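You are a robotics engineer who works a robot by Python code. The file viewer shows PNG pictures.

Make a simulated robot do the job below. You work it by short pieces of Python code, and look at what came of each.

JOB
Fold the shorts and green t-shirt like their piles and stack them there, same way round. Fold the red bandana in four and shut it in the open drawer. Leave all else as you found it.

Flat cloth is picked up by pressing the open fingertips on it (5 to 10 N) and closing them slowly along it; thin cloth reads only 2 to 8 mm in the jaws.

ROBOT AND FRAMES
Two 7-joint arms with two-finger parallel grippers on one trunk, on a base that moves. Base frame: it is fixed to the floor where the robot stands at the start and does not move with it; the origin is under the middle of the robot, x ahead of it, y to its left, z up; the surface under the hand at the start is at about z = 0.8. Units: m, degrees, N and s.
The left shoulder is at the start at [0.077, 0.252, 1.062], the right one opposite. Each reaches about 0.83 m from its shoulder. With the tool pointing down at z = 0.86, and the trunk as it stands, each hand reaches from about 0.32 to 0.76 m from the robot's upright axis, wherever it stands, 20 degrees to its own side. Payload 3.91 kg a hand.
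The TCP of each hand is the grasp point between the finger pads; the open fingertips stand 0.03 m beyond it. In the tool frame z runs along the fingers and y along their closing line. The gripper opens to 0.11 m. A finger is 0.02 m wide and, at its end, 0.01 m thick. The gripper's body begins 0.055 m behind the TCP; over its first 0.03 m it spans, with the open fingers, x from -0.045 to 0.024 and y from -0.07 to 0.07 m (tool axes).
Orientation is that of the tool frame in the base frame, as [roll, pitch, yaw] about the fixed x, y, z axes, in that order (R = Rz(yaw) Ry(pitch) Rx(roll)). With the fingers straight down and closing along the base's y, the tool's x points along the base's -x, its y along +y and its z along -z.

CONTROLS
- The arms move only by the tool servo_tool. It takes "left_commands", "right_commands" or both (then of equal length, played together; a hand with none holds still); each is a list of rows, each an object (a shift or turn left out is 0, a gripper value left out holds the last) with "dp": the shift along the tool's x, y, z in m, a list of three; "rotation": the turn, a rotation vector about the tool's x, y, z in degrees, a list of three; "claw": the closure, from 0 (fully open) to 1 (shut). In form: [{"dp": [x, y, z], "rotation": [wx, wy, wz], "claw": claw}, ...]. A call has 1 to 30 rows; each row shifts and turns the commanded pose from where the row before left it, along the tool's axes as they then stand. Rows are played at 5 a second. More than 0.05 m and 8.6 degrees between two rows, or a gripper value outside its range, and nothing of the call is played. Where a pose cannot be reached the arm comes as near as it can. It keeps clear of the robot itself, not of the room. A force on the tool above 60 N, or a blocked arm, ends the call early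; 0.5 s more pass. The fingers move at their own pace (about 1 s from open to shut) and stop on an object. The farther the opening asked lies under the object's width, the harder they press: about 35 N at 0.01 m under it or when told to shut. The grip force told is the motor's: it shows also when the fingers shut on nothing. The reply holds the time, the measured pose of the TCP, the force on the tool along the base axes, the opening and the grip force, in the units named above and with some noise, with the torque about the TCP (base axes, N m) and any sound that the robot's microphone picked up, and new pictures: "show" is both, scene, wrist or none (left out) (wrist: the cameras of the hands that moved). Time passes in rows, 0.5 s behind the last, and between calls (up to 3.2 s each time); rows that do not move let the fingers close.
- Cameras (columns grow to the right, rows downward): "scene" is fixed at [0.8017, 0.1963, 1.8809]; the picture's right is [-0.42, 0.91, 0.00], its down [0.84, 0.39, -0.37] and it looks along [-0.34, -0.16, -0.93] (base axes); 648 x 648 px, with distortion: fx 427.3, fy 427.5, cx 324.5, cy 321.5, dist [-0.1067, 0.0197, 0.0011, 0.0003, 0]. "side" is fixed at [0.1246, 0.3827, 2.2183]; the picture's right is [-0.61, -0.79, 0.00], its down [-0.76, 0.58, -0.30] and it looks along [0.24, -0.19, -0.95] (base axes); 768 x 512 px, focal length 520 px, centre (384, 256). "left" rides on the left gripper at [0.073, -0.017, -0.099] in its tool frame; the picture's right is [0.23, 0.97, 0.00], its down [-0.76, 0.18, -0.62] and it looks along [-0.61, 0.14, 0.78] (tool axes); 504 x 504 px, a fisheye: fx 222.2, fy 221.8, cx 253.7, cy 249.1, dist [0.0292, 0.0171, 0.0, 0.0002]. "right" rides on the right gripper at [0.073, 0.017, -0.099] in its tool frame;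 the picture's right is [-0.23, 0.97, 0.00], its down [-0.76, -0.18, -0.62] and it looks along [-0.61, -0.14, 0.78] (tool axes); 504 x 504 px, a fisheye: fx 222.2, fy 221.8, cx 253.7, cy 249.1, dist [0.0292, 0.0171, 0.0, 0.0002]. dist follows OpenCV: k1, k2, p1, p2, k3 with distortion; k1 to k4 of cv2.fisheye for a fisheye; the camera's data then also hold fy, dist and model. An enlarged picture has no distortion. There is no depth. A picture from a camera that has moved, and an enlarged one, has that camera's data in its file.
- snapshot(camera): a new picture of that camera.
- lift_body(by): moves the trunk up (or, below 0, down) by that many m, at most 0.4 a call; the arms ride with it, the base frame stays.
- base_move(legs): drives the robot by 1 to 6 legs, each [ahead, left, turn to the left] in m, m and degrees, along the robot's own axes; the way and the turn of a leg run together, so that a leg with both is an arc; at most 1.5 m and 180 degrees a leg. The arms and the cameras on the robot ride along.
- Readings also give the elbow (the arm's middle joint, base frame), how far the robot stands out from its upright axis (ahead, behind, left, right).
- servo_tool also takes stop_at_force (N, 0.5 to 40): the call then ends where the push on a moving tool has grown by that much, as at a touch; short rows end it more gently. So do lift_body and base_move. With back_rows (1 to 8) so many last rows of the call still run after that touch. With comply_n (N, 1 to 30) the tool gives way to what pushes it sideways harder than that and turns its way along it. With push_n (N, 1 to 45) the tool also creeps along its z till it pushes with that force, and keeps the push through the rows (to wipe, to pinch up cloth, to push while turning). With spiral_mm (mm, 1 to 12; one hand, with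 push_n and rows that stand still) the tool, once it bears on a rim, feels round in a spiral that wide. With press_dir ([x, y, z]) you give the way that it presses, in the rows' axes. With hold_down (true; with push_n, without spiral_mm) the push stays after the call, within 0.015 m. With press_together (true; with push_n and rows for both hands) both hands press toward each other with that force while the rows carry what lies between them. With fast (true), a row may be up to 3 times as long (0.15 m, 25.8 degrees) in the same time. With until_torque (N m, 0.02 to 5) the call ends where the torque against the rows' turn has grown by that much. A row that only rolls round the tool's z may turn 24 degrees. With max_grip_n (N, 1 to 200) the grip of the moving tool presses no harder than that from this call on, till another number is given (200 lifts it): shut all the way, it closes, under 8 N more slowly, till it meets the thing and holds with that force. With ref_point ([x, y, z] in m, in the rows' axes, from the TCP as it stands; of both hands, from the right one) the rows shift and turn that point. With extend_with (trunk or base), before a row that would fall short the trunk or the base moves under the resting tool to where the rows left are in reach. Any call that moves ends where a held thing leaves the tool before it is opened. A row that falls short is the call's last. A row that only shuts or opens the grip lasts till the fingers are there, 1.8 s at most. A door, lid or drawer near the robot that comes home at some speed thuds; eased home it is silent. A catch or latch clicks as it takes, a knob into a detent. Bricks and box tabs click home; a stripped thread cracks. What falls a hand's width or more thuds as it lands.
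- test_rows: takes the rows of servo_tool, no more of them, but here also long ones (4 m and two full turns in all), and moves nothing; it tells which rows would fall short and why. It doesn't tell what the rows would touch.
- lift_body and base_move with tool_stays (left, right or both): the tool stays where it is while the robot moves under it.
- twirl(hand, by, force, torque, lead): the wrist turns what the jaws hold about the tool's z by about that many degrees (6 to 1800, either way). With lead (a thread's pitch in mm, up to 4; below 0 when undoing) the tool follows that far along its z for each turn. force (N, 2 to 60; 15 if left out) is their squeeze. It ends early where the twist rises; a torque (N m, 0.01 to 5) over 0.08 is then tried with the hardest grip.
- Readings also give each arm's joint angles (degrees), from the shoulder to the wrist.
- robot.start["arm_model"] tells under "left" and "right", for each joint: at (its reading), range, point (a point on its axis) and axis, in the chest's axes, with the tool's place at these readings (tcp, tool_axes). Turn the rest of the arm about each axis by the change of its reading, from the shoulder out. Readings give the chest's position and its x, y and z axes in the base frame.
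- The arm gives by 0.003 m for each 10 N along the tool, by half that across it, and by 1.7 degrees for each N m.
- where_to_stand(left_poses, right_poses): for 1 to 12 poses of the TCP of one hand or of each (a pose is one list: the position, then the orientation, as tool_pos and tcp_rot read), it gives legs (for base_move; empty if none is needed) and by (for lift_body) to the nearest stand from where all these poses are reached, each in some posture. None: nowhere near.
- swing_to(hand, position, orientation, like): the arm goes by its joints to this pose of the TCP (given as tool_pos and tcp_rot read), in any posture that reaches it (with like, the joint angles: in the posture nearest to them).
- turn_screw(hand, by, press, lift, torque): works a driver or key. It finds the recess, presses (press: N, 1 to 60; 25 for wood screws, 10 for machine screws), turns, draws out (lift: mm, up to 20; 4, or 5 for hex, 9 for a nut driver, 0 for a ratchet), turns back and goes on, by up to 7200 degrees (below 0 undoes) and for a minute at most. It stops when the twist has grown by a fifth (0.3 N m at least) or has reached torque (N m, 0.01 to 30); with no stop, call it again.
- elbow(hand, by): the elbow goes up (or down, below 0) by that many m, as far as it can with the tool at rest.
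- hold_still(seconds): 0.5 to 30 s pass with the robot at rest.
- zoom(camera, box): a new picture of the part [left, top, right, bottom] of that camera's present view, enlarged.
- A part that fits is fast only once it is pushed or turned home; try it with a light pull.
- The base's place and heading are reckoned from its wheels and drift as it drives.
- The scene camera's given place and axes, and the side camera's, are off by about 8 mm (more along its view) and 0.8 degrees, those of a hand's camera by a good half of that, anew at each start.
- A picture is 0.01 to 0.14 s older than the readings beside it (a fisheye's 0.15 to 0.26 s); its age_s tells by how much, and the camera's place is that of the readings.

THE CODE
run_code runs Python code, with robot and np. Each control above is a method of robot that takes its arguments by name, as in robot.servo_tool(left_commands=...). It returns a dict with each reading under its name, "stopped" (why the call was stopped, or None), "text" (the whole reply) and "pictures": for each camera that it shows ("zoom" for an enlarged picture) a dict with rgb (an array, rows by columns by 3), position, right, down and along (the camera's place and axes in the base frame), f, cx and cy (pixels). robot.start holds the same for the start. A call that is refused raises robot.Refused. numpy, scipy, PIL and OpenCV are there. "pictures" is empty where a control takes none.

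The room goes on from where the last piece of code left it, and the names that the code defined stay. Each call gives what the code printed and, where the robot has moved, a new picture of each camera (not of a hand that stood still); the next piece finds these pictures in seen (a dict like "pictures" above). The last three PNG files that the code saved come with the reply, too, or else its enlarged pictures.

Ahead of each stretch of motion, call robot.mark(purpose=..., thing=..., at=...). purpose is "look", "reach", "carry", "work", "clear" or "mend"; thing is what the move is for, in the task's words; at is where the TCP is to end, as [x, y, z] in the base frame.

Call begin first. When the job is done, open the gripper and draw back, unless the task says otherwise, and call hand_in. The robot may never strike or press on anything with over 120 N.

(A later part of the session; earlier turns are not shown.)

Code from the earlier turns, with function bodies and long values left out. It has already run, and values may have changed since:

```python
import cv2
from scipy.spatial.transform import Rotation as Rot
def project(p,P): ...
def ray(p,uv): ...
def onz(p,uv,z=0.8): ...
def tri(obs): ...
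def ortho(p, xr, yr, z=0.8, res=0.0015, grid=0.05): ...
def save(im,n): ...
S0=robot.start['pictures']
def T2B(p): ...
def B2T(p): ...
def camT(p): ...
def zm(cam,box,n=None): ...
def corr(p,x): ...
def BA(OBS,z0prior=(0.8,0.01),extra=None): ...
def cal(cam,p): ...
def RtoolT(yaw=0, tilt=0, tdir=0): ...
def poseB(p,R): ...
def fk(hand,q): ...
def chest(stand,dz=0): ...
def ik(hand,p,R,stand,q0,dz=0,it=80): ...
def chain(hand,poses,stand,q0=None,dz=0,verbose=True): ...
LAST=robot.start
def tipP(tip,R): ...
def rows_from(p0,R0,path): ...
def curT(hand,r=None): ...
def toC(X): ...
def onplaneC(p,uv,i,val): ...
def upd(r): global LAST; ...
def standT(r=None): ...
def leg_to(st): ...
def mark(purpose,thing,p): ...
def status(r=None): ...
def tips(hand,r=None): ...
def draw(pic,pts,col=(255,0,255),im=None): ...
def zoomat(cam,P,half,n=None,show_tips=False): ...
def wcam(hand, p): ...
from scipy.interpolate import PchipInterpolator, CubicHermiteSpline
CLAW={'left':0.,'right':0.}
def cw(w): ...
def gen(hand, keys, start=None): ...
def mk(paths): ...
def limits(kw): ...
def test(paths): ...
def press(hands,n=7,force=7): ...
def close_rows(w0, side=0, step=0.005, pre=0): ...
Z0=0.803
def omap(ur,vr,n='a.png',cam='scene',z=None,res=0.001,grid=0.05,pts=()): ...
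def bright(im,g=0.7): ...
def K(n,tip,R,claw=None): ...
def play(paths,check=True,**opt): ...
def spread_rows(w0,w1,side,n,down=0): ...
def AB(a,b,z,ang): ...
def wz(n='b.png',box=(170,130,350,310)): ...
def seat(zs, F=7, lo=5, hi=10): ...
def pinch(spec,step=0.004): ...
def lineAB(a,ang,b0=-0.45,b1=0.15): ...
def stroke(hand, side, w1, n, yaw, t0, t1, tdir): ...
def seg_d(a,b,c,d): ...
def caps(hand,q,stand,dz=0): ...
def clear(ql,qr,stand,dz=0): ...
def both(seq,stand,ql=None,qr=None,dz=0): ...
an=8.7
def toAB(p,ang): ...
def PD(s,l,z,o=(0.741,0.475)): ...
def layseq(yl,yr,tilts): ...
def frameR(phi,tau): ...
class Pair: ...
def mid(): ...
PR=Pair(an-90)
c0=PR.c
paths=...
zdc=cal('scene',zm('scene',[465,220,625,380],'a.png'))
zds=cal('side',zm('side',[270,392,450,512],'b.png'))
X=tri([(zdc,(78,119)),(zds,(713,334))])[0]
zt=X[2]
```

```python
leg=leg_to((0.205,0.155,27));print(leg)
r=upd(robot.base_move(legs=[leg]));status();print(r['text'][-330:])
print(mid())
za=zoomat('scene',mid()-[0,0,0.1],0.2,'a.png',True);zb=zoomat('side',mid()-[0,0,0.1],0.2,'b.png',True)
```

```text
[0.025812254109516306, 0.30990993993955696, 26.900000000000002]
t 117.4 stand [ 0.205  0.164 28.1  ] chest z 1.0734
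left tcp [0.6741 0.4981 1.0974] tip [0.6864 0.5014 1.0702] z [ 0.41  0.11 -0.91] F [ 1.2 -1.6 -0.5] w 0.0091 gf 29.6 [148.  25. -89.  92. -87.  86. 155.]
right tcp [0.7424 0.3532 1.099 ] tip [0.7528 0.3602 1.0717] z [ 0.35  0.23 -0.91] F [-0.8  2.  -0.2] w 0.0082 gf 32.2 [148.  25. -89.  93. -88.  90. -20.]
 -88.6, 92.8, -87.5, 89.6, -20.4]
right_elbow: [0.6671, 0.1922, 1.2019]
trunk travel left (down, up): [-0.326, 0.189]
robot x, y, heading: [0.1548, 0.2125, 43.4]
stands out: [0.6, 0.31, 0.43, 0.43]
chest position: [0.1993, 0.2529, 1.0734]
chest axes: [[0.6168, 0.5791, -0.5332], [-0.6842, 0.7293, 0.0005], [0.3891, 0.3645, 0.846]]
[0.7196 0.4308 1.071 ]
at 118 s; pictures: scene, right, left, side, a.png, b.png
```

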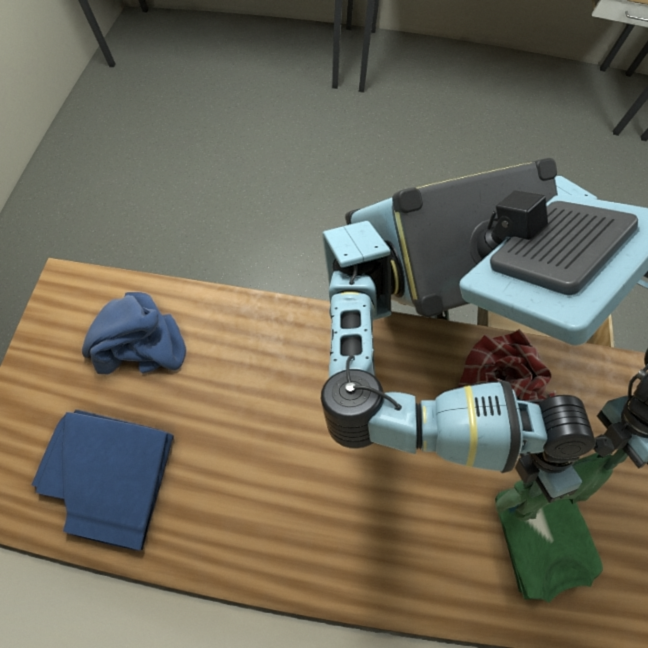

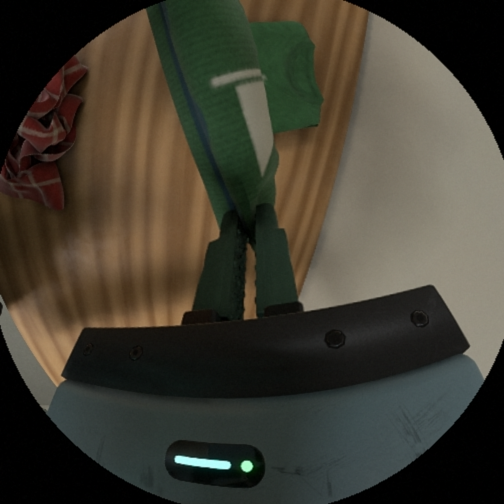

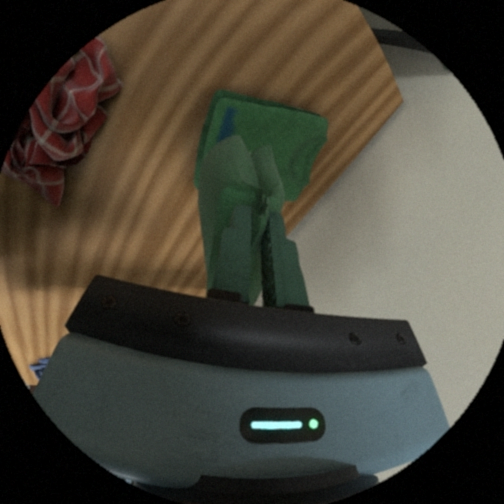

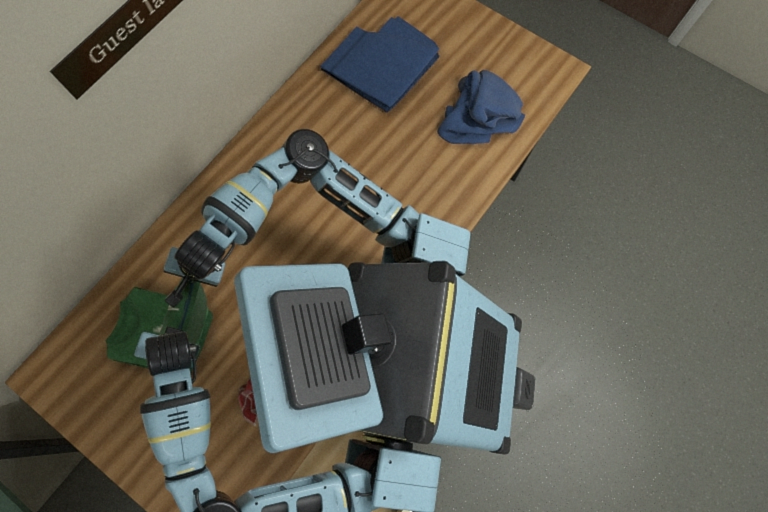

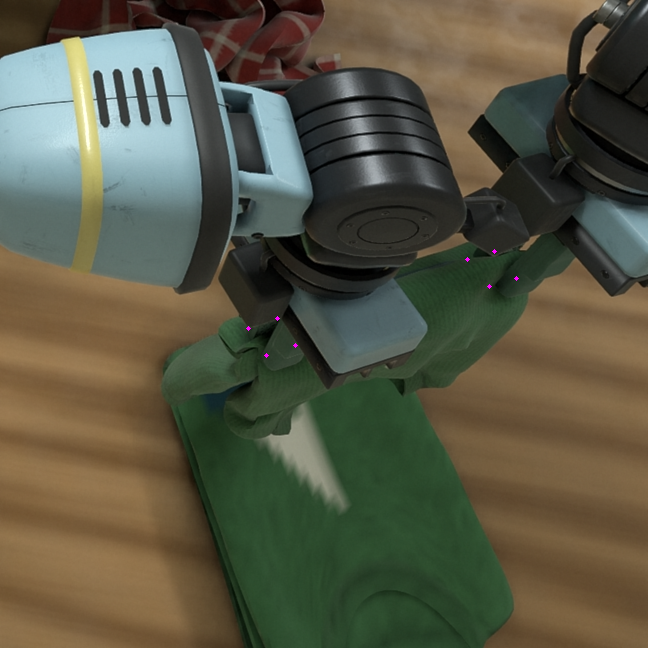

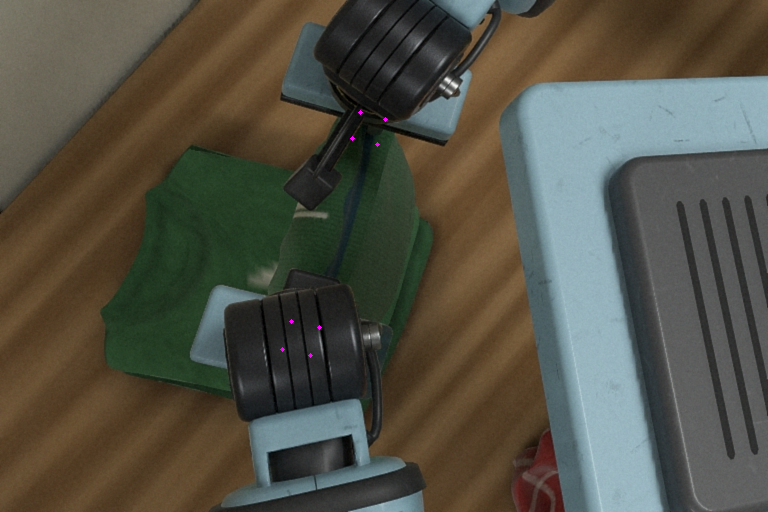

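```python
pl_=wcam('left',seen['left']);pr_=wcam('right',seen['right'])
print('left sees D,F',onz(pl_,(327,119),0.832),onz(pl_,(219,93),0.825),'table corner',onz(pl_,(403,101),Z0))
print('right sees C',onz(pr_,(318,124),0.832))
print('side: table corner',onz(cal('side',S0['side']),(6,383),Z0))
D=24.0
PR=Pair(26.0,25);c0=PR.c
o=np.array([-0.003,-0.006,0])
keys=[(7,PD(0.13,-0.005,1.075)+o,D,52,-0.001),(14,PD(0.283,0,1.035)+o,D,78,-0.001),(17,PD(0.275,0,0.995)+o,D,76,-0.001),(21,PD(0.21,0,0.972)+o,D,58,-0.001),(25,PD(0.14,0,0.918)+o,D,34,-0.001),(30,PD(0.085,0,0.872)+o,D,10,-0.001)]
paths=PR.paths(keys,(c0,26.0,25));test(paths)
```

```text
left sees D,F [0.8942 0.6572 0.832 ] [0.6973 0.5661 0.825 ] table corner [1.0797 0.8783 0.803 ]
right sees C [0.9666 0.4815 0.832 ]
side: table corner [1.0794 0.8656 0.803 ]
{'left_commands': (30, np.float64(0.029), np.float64(6.3)), 'right_commands': (30, np.float64(0.029), np.float64(6.3))}
every row is in reach
at 119 s; pictures: scene, side
```

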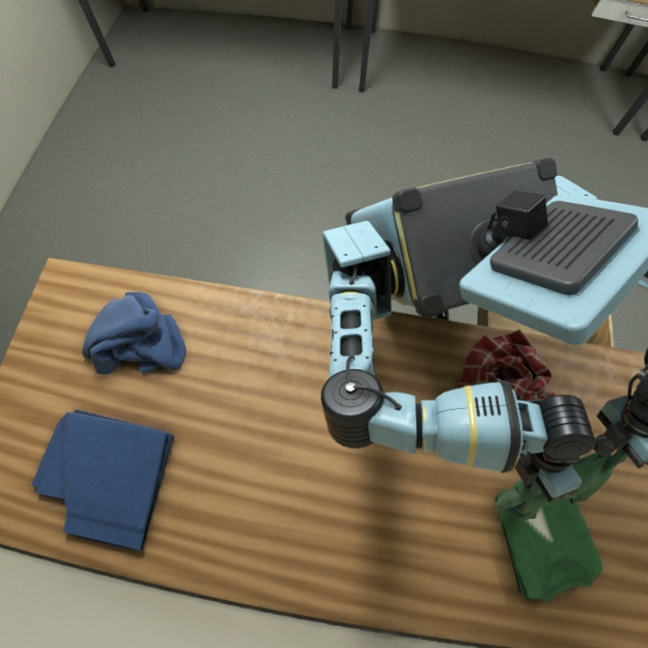

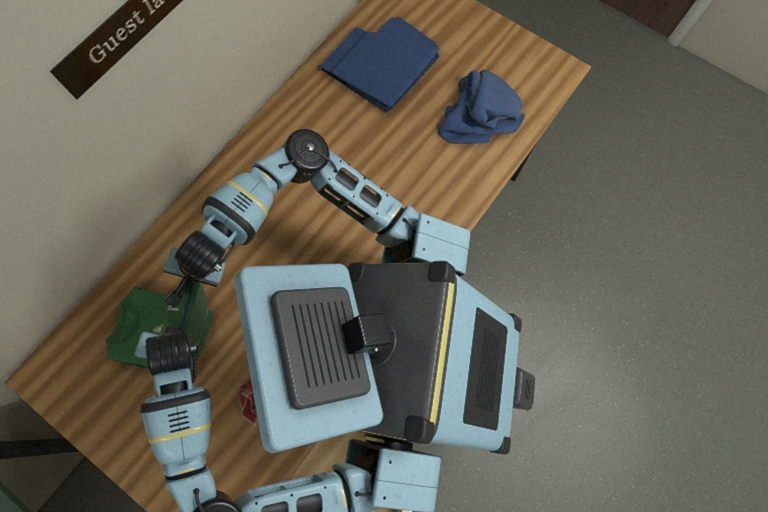

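```python
o=np.array([-0.002,0.002,0])
keys=[(7,PD(0.13,-0.005,1.075)+o,D,52,-0.001),(14,PD(0.280,0,1.038)+o,D,76,-0.001),(17,PD(0.272,0,1.005)+o,D,74,-0.001)]
play(PR.paths(keys,(c0,26.0,25)));status()
za=zoomat('scene',PD(0.23,0,0.88),0.17,'a.png');zb=zoomat('side',PD(0.23,0,0.88),0.17,'b.png')
```

```text
t 122.6 stand [ 0.205  0.164 28.1  ] chest z 1.0743
left tcp [0.9299 0.6492 1.0136] tip [0.9571 0.6586 1.0051] z [ 0.91  0.31 -0.28] F [ 1.2 -2.6 -0.3] w 0.0086 gf 28.0 [ 124.    6.  -96.   38. -140.   27.  151.]
right tcp [0.9908 0.5047 1.0123] tip [1.0162 0.5181 1.0037] z [ 0.85  0.45 -0.29] F [-0.4  2.6  0.4] w 0.0077 gf 31.1 [ 127.    1. -103.   39. -146.   39.  -13.]
at 123 s; pictures: scene, right, left, side, a.png, b.png
```

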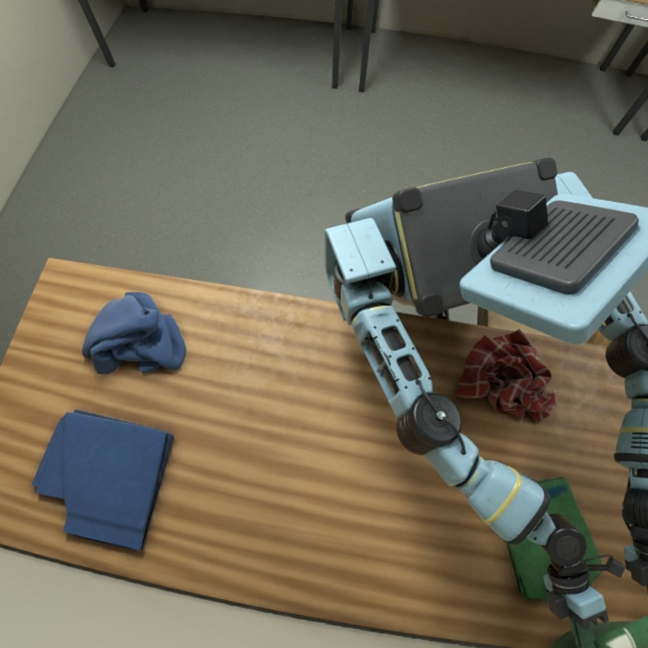

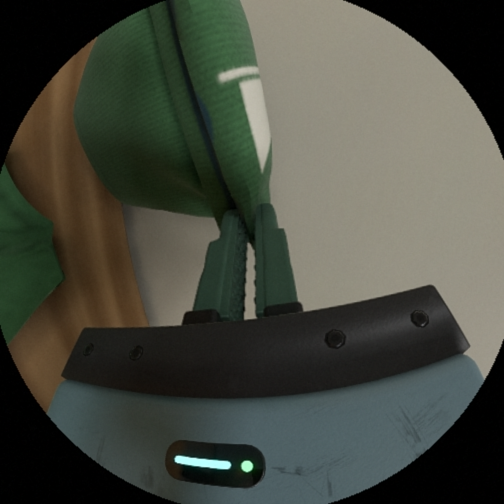

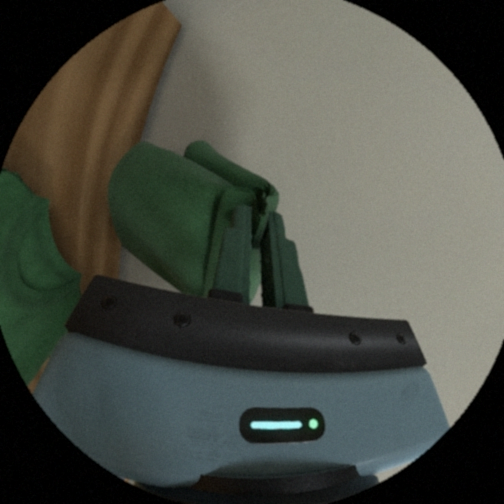

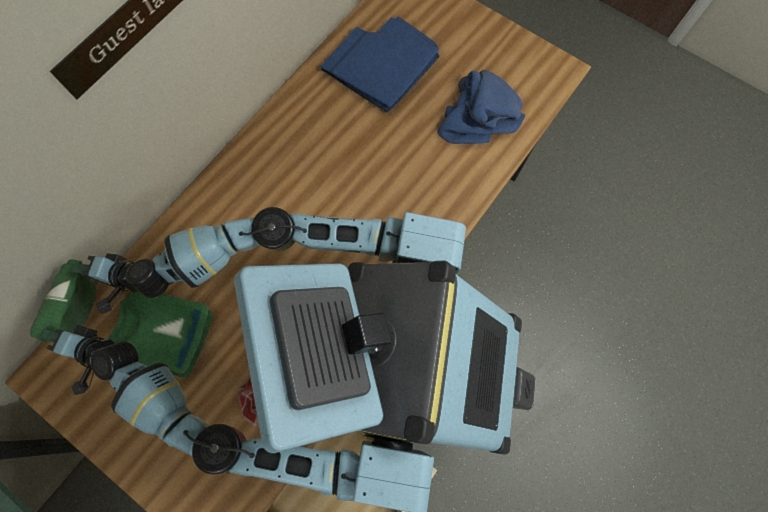

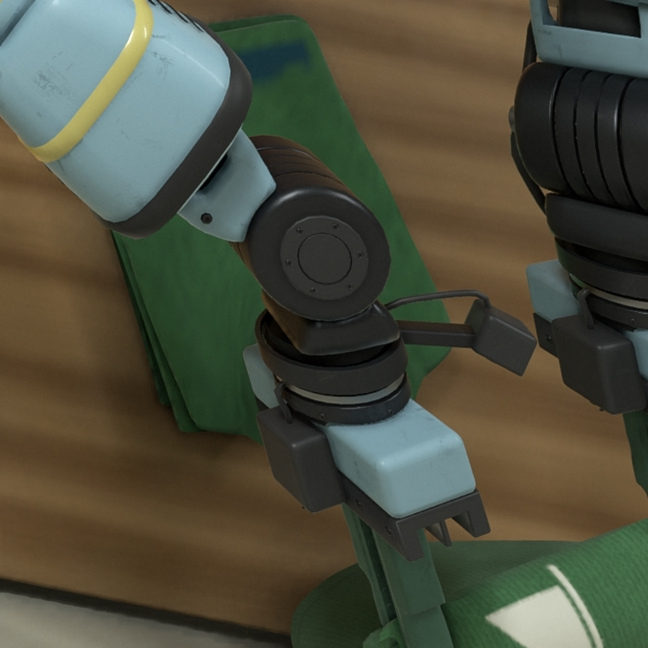

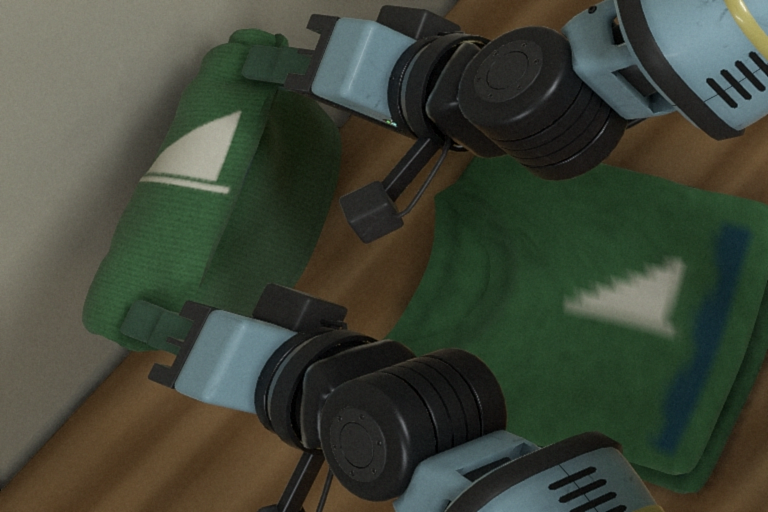

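```python
st=(PD(0.272,0,1.005)+o,D,74,-0.001)
keys=[(5,PD(0.21,0,0.972)+o,D,56,-0.001),(10,PD(0.138,0,0.916)+o,D,30,-0.001),(16,PD(0.072,0,0.864)+o,D,3,-0.001)]
play(PR.paths(keys,st));status()
omap((0.65,1.05),(0.33,0.73),z=0.85,res=0.0006,pts=[(0.78,0.388),(0.70,0.562),(0.976,0.468),(0.893,0.651)]);wz(box=(150,40,470,330))
```

```text
t 126.8 stand [ 0.205  0.164 28.1  ] chest z 1.0736
left tcp [0.7725 0.5783 0.8916] tip [0.7749 0.5767 0.8617] z [ 0.08 -0.05 -1.  ] F [ 1.1 -0.5  0.4] w 0.0079 gf 25.9 [124.   6. -90.  38. -86.  86. 119.]
right tcp [0.8359 0.4345 0.8961] tip [0.8364 0.4366 0.8662] z [ 0.02  0.07 -1.  ] F [0.1 0.9 0. ] w 0.007 gf 29.1 [124.   0. -90.  37. -88.  88. -50.]
at 127 s; pictures: scene, right, left, side, a.png, b.png
```

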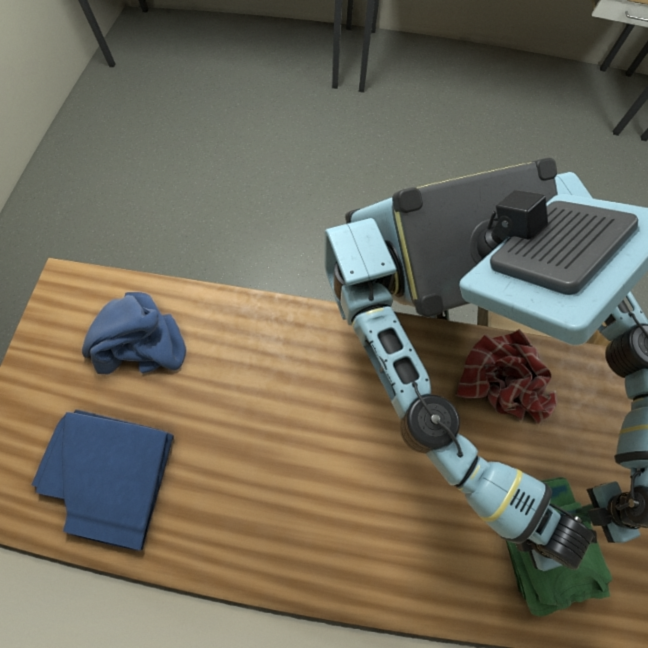

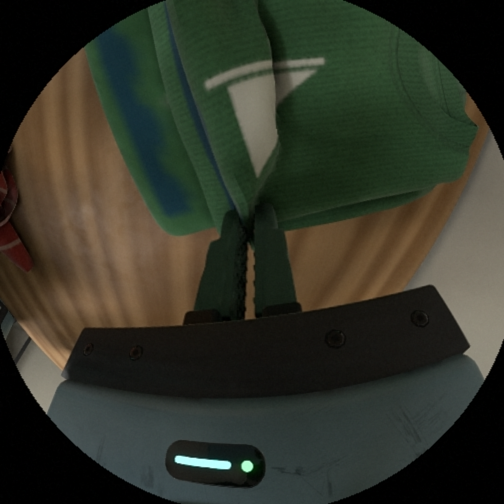

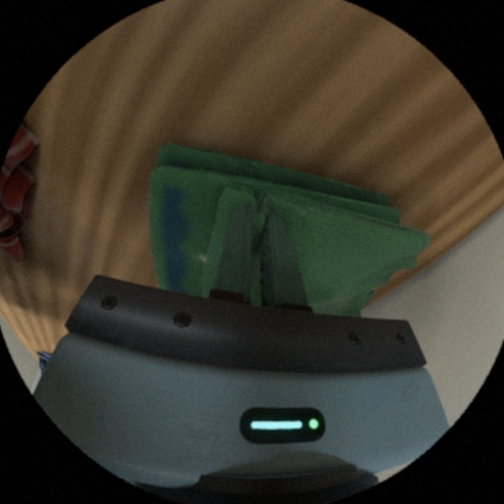

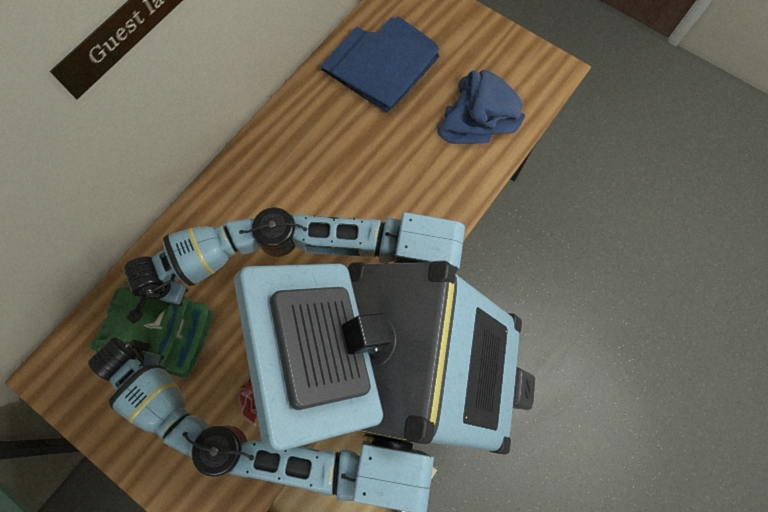

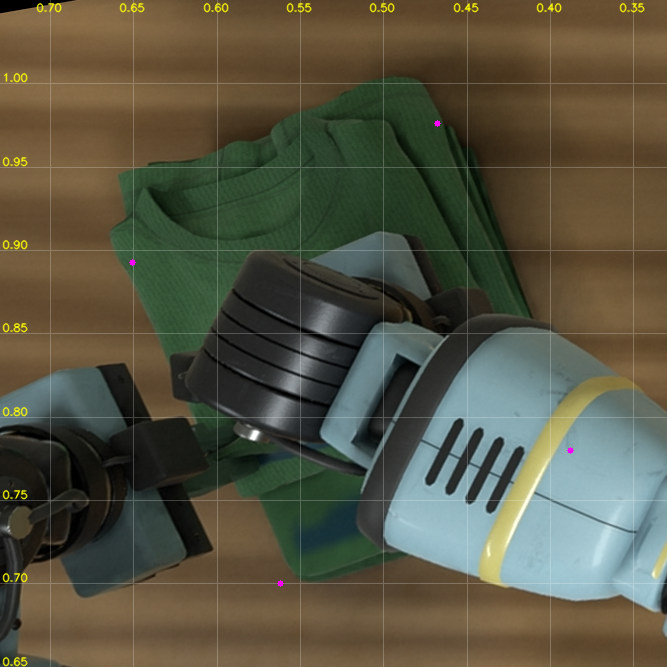

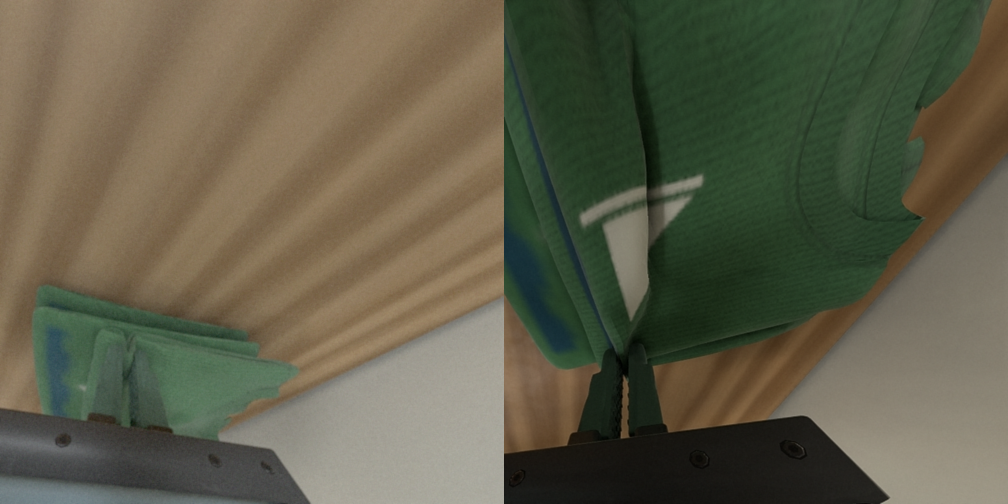

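```python
st=(PD(0.072,0,0.864)+o,D,3,-0.001)
pp=PR.paths([(5,PD(0.052,-0.004,0.848)+o,D,0,-0.001)],st)
for h,dz in(('left',0.002),('right',-0.002)):
    pp[h]=[(p+np.array([0,0,dz*(i+1)/5]),R,c) for i,(p,R,c) in enumerate(pp[h])]
play(pp);status()
seat({'left':0.843,'right':0.843},F=4,lo=2.5,hi=7);status()
```

```text
t 131.8 stand [ 0.205  0.164 28.1  ] chest z 1.0738
left tcp [0.7576 0.568  0.8839] tip [0.7588 0.566  0.854 ] z [ 0.04 -0.07 -1.  ] F [4.1 0.9 7.8] w 0.0082 gf 26.8 [123.   8. -91.  44. -85.  88. 122.]
right tcp [0.8215 0.4231 0.8844] tip [0.8208 0.4251 0.8545] z [-0.02  0.07 -1.  ] F [ 5.5  4.8 13.1] w 0.0074 gf 30.1 [123.   5. -90.  45. -87.  88. -46.]
F {'left': 19.5, 'right': 28.5}
F {'left': 16.2, 'right': 24.1}
F {'left': 11.7, 'right': 18.9}
F {'left': 9.1, 'right': 15.8}
F {'left': 6.4, 'right': 11.0}
t 135.6 stand [ 0.205  0.164 28.1  ] chest z 1.0735
left tcp [0.7574 0.5674 0.8822] tip [0.7583 0.5652 0.8523] z [ 0.03 -0.07 -1.  ] F [2.9 0.1 6.4] w 0.0082 gf 26.4 [123.   8. -90.  44. -85.  88. 122.]
right tcp [0.8202 0.4229 0.8839] tip [0.8192 0.4247 0.854 ] z [-0.03  0.06 -1.  ] F [2.4 3.4 8.1] w 0.0071 gf 28.2 [123.   4. -89.  45. -87.  88. -46.]
at 136 s; pictures: scene, right, left, side
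```

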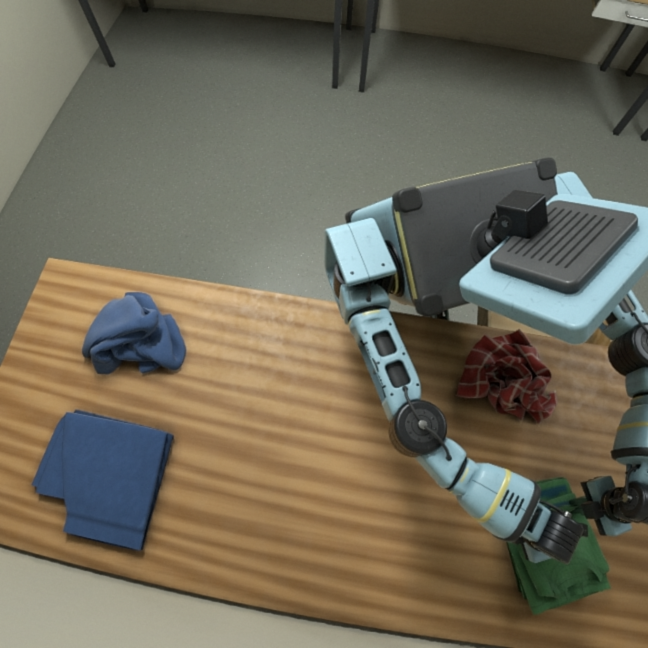

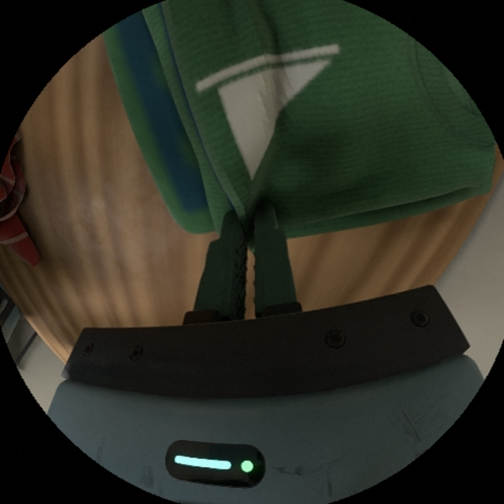

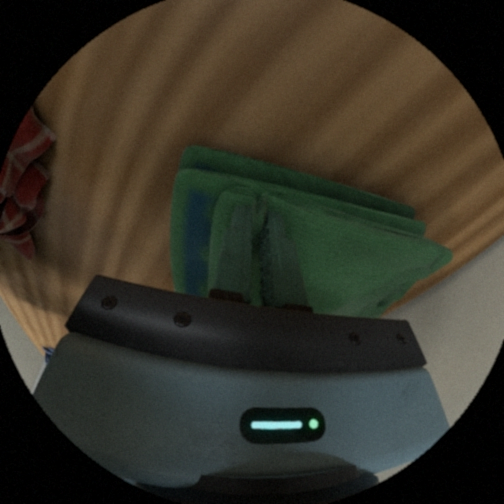

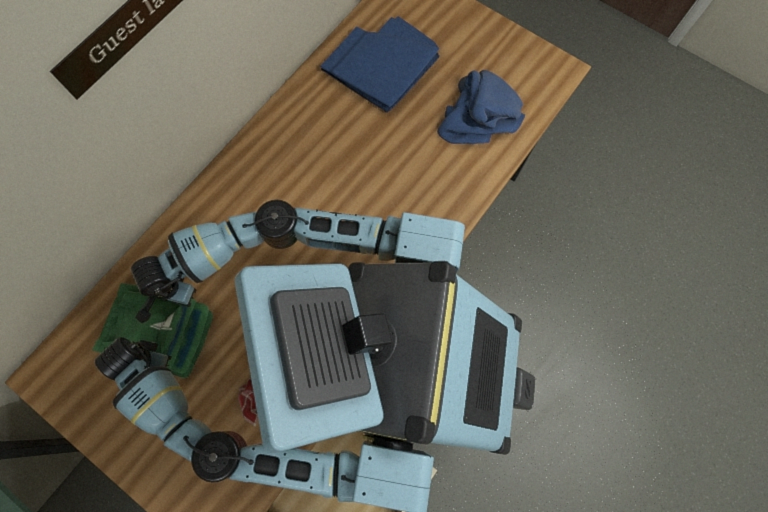

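```python
mark('clear','folded green t-shirt',(0.72,0.55,0.95))
def unp(h,up,w1,side,n):
    w0=LAST[h+'_grip_width'];rows=[{'dp':[0,0,-up],'claw':cw(0.014)},{'dp':[0,-side*(0.014-w0)/2,0]}]
    for i in range(1,n+1): rows.append({'dp':[0,-side*(w1-0.014)/n/2,0],'claw':cw(0.014+(w1-0.014)*i/n)})
    return rows
r=upd(robot.servo_tool(left_commands=unp('left',0.0015,0.058,1,8),right_commands=unp('right',0.0025,0.058,1,8)));CLAW.update(left=cw(0.058),right=cw(0.058));status()
pl,Rl=curT('left');pr,Rr=curT('right')
play({'left':gen('left',[(4,pl+[0,0,0.04],Rl),(12,pl+AB(-0.12,0.02,0.10,D),RtoolT(-66-20))]),'right':gen('right',[(4,pr+[0,0,0.04],Rr),(12,pr+AB(-0.12,-0.10,0.10,D),RtoolT(-66+20))])});status()
omap((0.65,1.05),(0.33,0.73),z=0.855,res=0.0006,pts=[(0.78,0.388),(0.70,0.562),(0.976,0.468),(0.893,0.651)]);zoomat('side',PD(0.12,0,0.85),0.15,'b.png');
```

```text
t 137.9 stand [ 0.205  0.164 28.1  ] chest z 1.0727
left tcp [0.7336 0.558  0.8814] tip [0.7346 0.5558 0.8515] z [ 0.03 -0.07 -1.  ] F [ 1.1 -0.   1. ] w 0.0586 gf 0.8 [124.  14. -92.  57. -84.  87. 129.]
right tcp [0.7968 0.4114 0.8826] tip [0.7959 0.4131 0.8527] z [-0.03  0.06 -1.  ] F [1.2 1.  2.4] w 0.058 gf 0.4 [123.  10. -90.  57. -87.  88. -38.]
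t 141.0 stand [ 0.205  0.164 28.1  ] chest z 1.0736
left tcp [0.6163 0.5273 0.9812] tip [0.6162 0.5272 0.9512] z [-0. -0. -1.] F [ 0.4 -0.1  0.3] w 0.0584 gf 0.1 [134.  30. -88.  93. -79.  97. 130.]
right tcp [0.7269 0.2716 0.9826] tip [0.7269 0.2715 0.9526] z [-0. -0. -1.] F [-0.   0.6 -0.1] w 0.0578 gf 0.0 [133.  34. -85. 100. -80.  99. -40.]
at 141 s; pictures: scene, right, left, side, a.png, b.png
```

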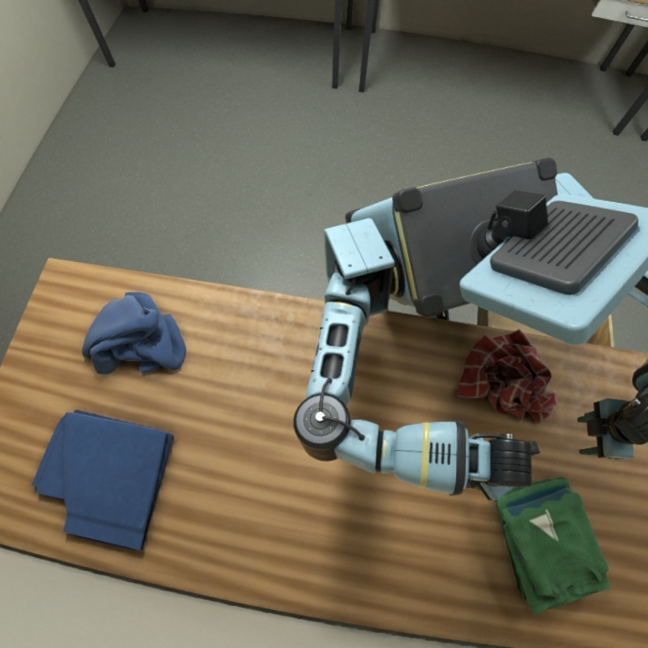

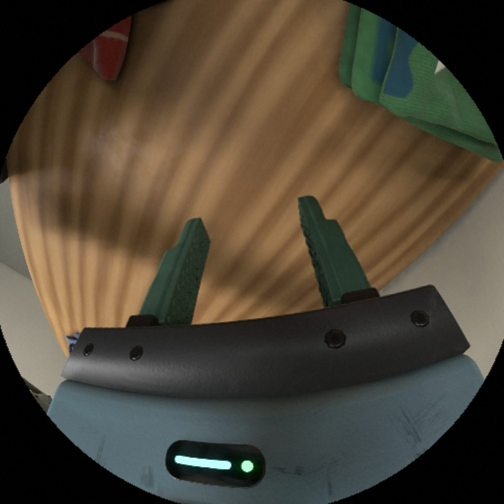

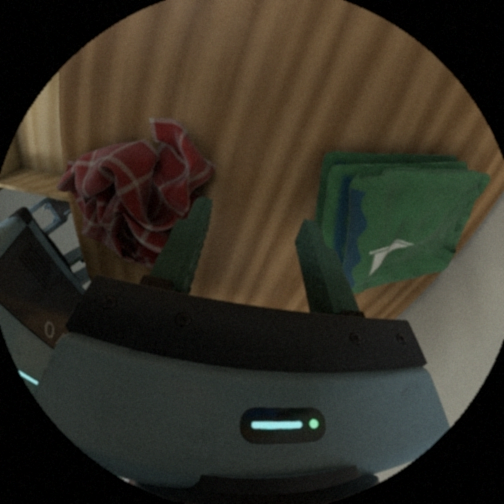

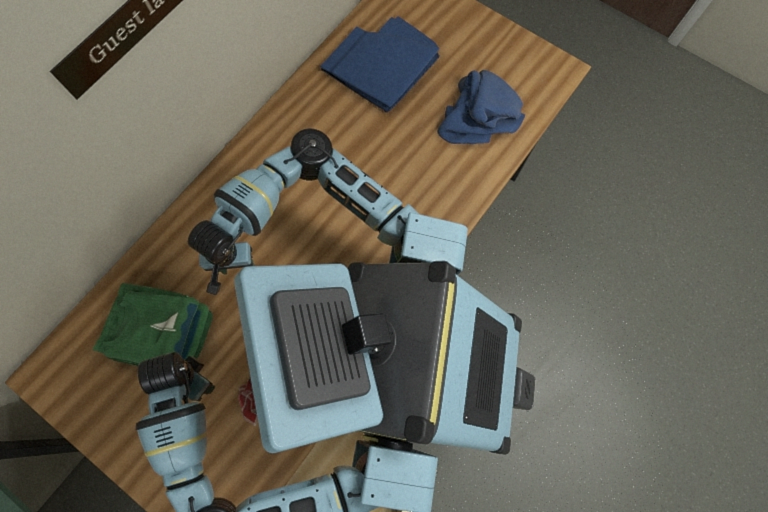

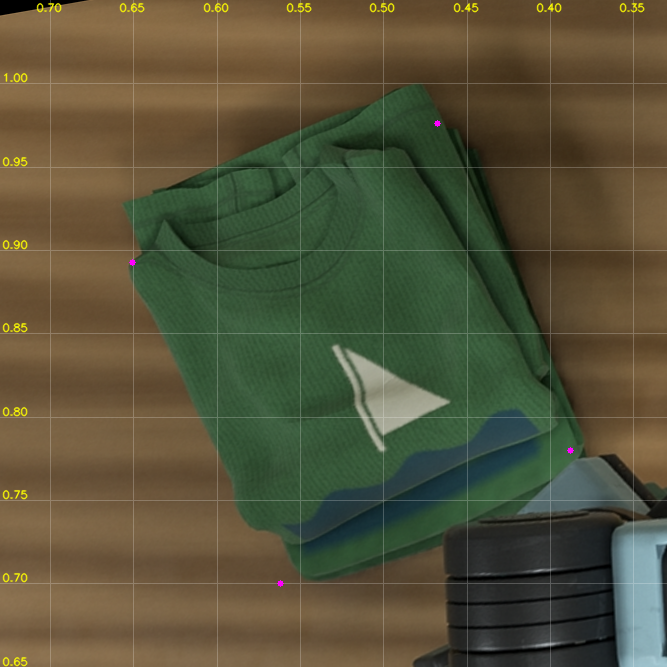

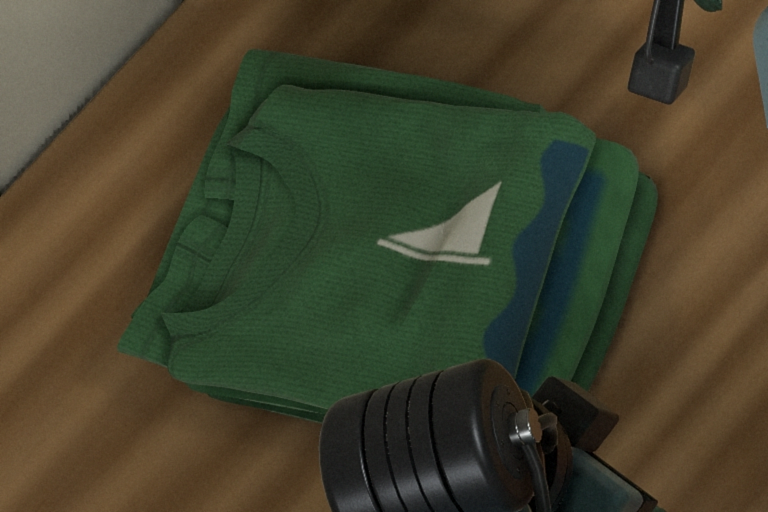

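```python
sA=zoomat('scene',(0.52,-0.575,0.83),0.155,'a.png');sB=zoomat('side',(0.52,-0.575,0.83),0.15,'b.png')
def enh(im,lo=1,hi=99):
    g=im.astype(float);m=(g[...,2]>g[...,0]+15)
    a,b=np.percentile(g[m][:,2],[lo,hi]);y=np.clip((g[...,2]-a)/(b-a),0,1)**0.8*255
    y=cv2.createCLAHE(3.0,(6,6)).apply(cv2.GaussianBlur(y.astype(np.uint8),(0,0),0.9))
    return np.dstack([y]*3)
save(np.hstack([enh(sA['rgb']),cv2.resize(enh(sB['rgb'])[:,100:668],(719,648))]),'c.png')
```

```text
at 141 s; pictures: a.png, b.png, c.png
```

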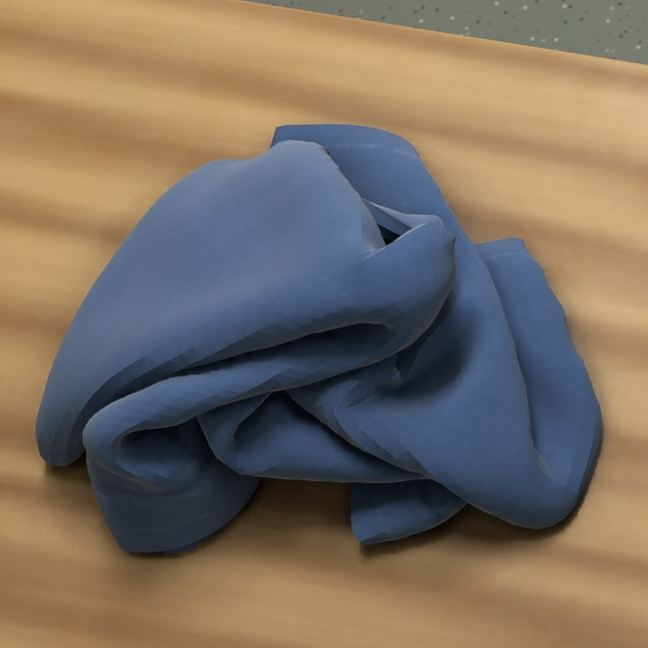

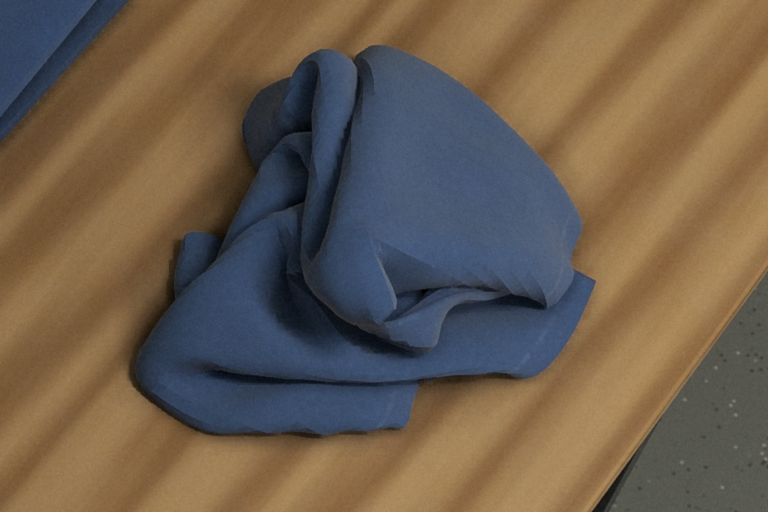

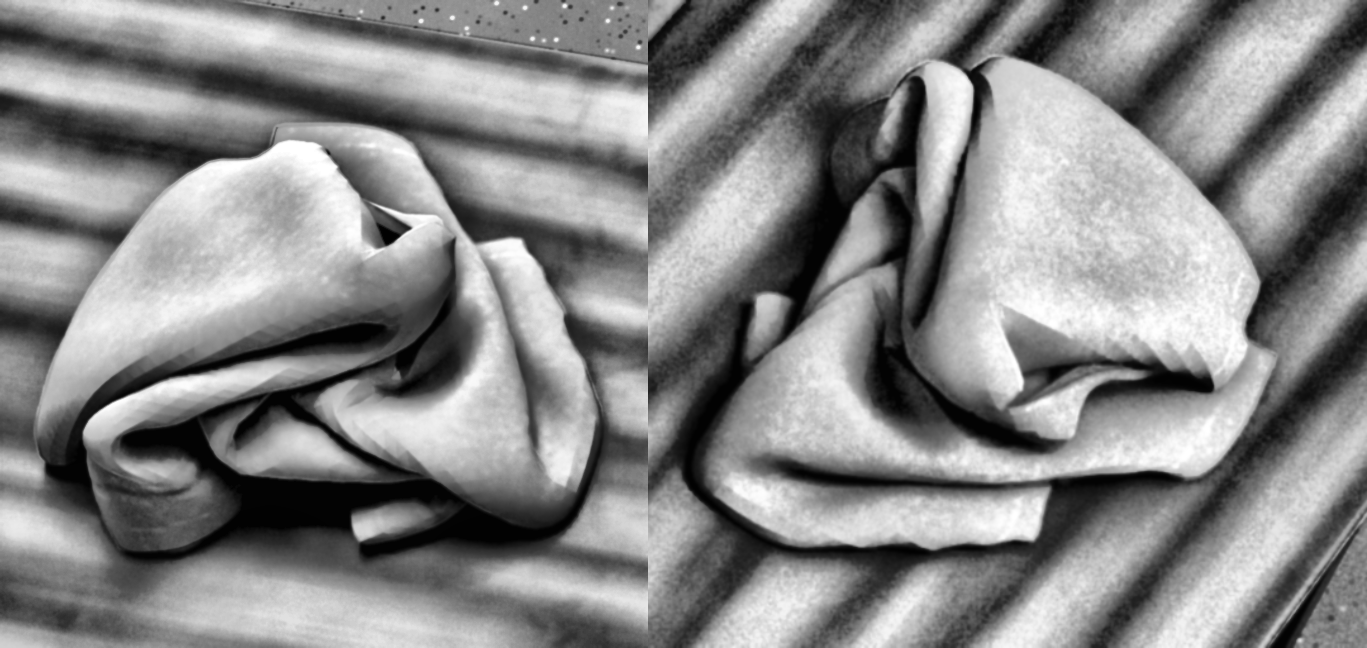

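```python
def enh2(p,g=2.5):
    im=p['rgb'].astype(float);y=cv2.GaussianBlur(im[...,2],(0,0),1.2);l=np.log(y+8);b=cv2.GaussianBlur(l,(0,0),14)
    return np.dstack([np.clip(128+230*g*(l-b)*0.5+60*(b-b.mean()),0,255).astype(np.uint8)]*3)
P1=onz(sA,(170,500),0.825);P2=onz(sA,(400,510),0.815);P3=onz(sA,(400,190),0.83)
for P,n,h in((P1,'a.png',0.06),(P2,'b.png',0.06),(P3,'c.png',0.08)):
    p=zoomat('scene',P,h);save(np.hstack([bright(p['rgb'],0.75),enh2(p)]),n)
for n,a,b in [('hem c1',(277,126),(596,280)),('hem c2',(522,239),(406,427)),('waist corner',(360,544),(186,234)),('notch',(363,260),(373,239)),('peak',(455,237),(380,325))]:
    X,e=tri([(sA,a),(sB,b)]);print(n,X,round(e[0],4))
```

```text
hem c1 [ 0.4134 -0.6482  0.8156] 0.0012
hem c2 [ 0.4504 -0.5021  0.8084] 0.0007
waist corner [ 0.6263 -0.528   0.814 ] 0.0004
notch [ 0.5122 -0.5246  0.9164] 0.0006
peak [ 0.484  -0.4978  0.8907] 0.0007
at 141 s; pictures: a.png, b.png, c.png
```

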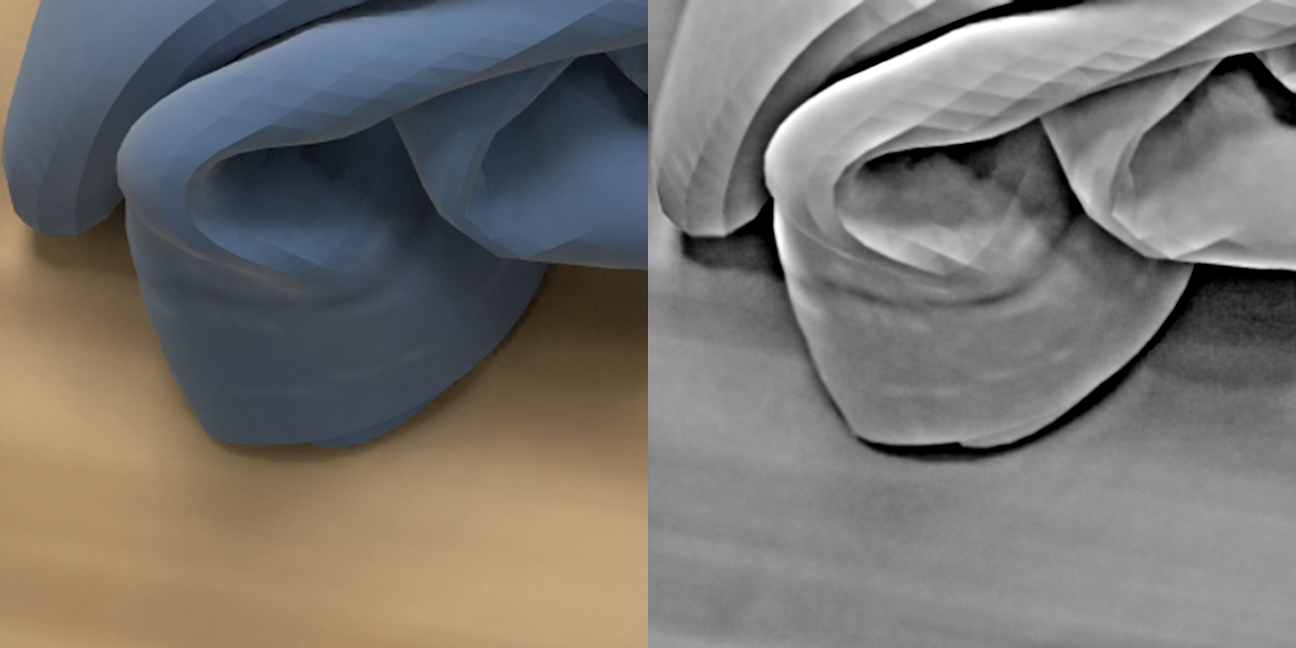

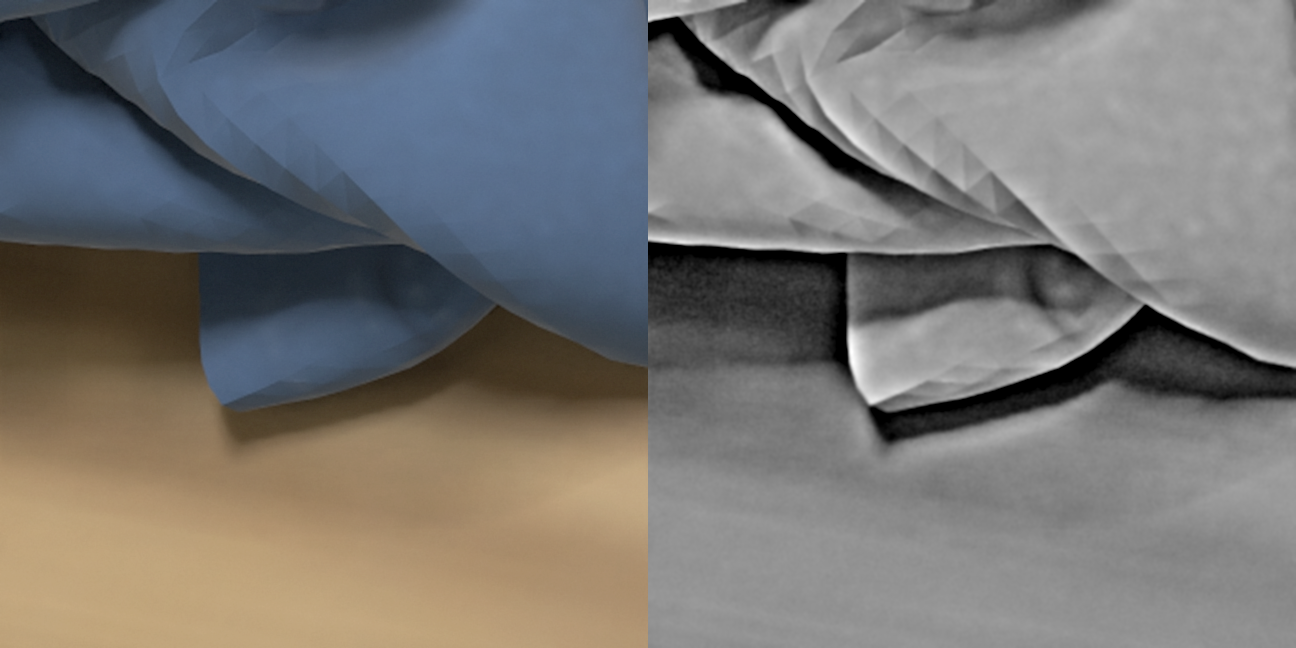

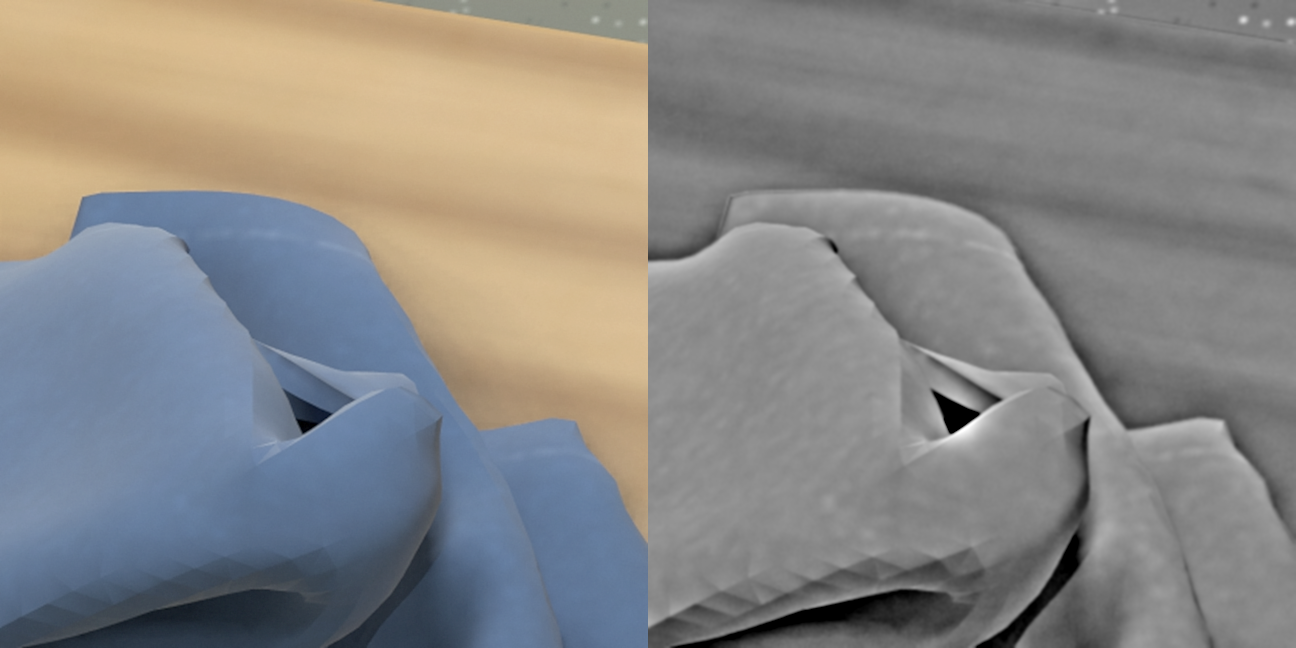

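```python
save(ortho(sA,(0.38,0.70),(-0.76,-0.40),z=0.812,res=0.0005,grid=0.02),'a.png')
mark('reach','shorts, waistband end',(0.615,-0.51,0.835))
r=upd(robot.base_move(legs=[leg_to((0.10,-0.16,0))]));status()
```

```text
t 144.6 stand [ 0.098 -0.166 -0.3  ] chest z 1.0737
left tcp [ 0.6299 -0.0413  0.9809] tip [ 0.6298 -0.0413  0.9509] z [-0.01  0.   -1.  ] F [ 0.  -0.6 -0.2] w 0.0584 gf 0.1 [134.  30. -88.  93. -79.  97. 130.]
right tcp [ 0.6079 -0.319   0.9819] tip [ 0.6078 -0.3191  0.9519] z [-0. -0. -1.] F [ 0.   0.1 -0.1] w 0.0578 gf 0.0 [133.  34. -85.  99. -80.  99. -40.]
at 145 s; pictures: scene, right, left, side, a.png
```

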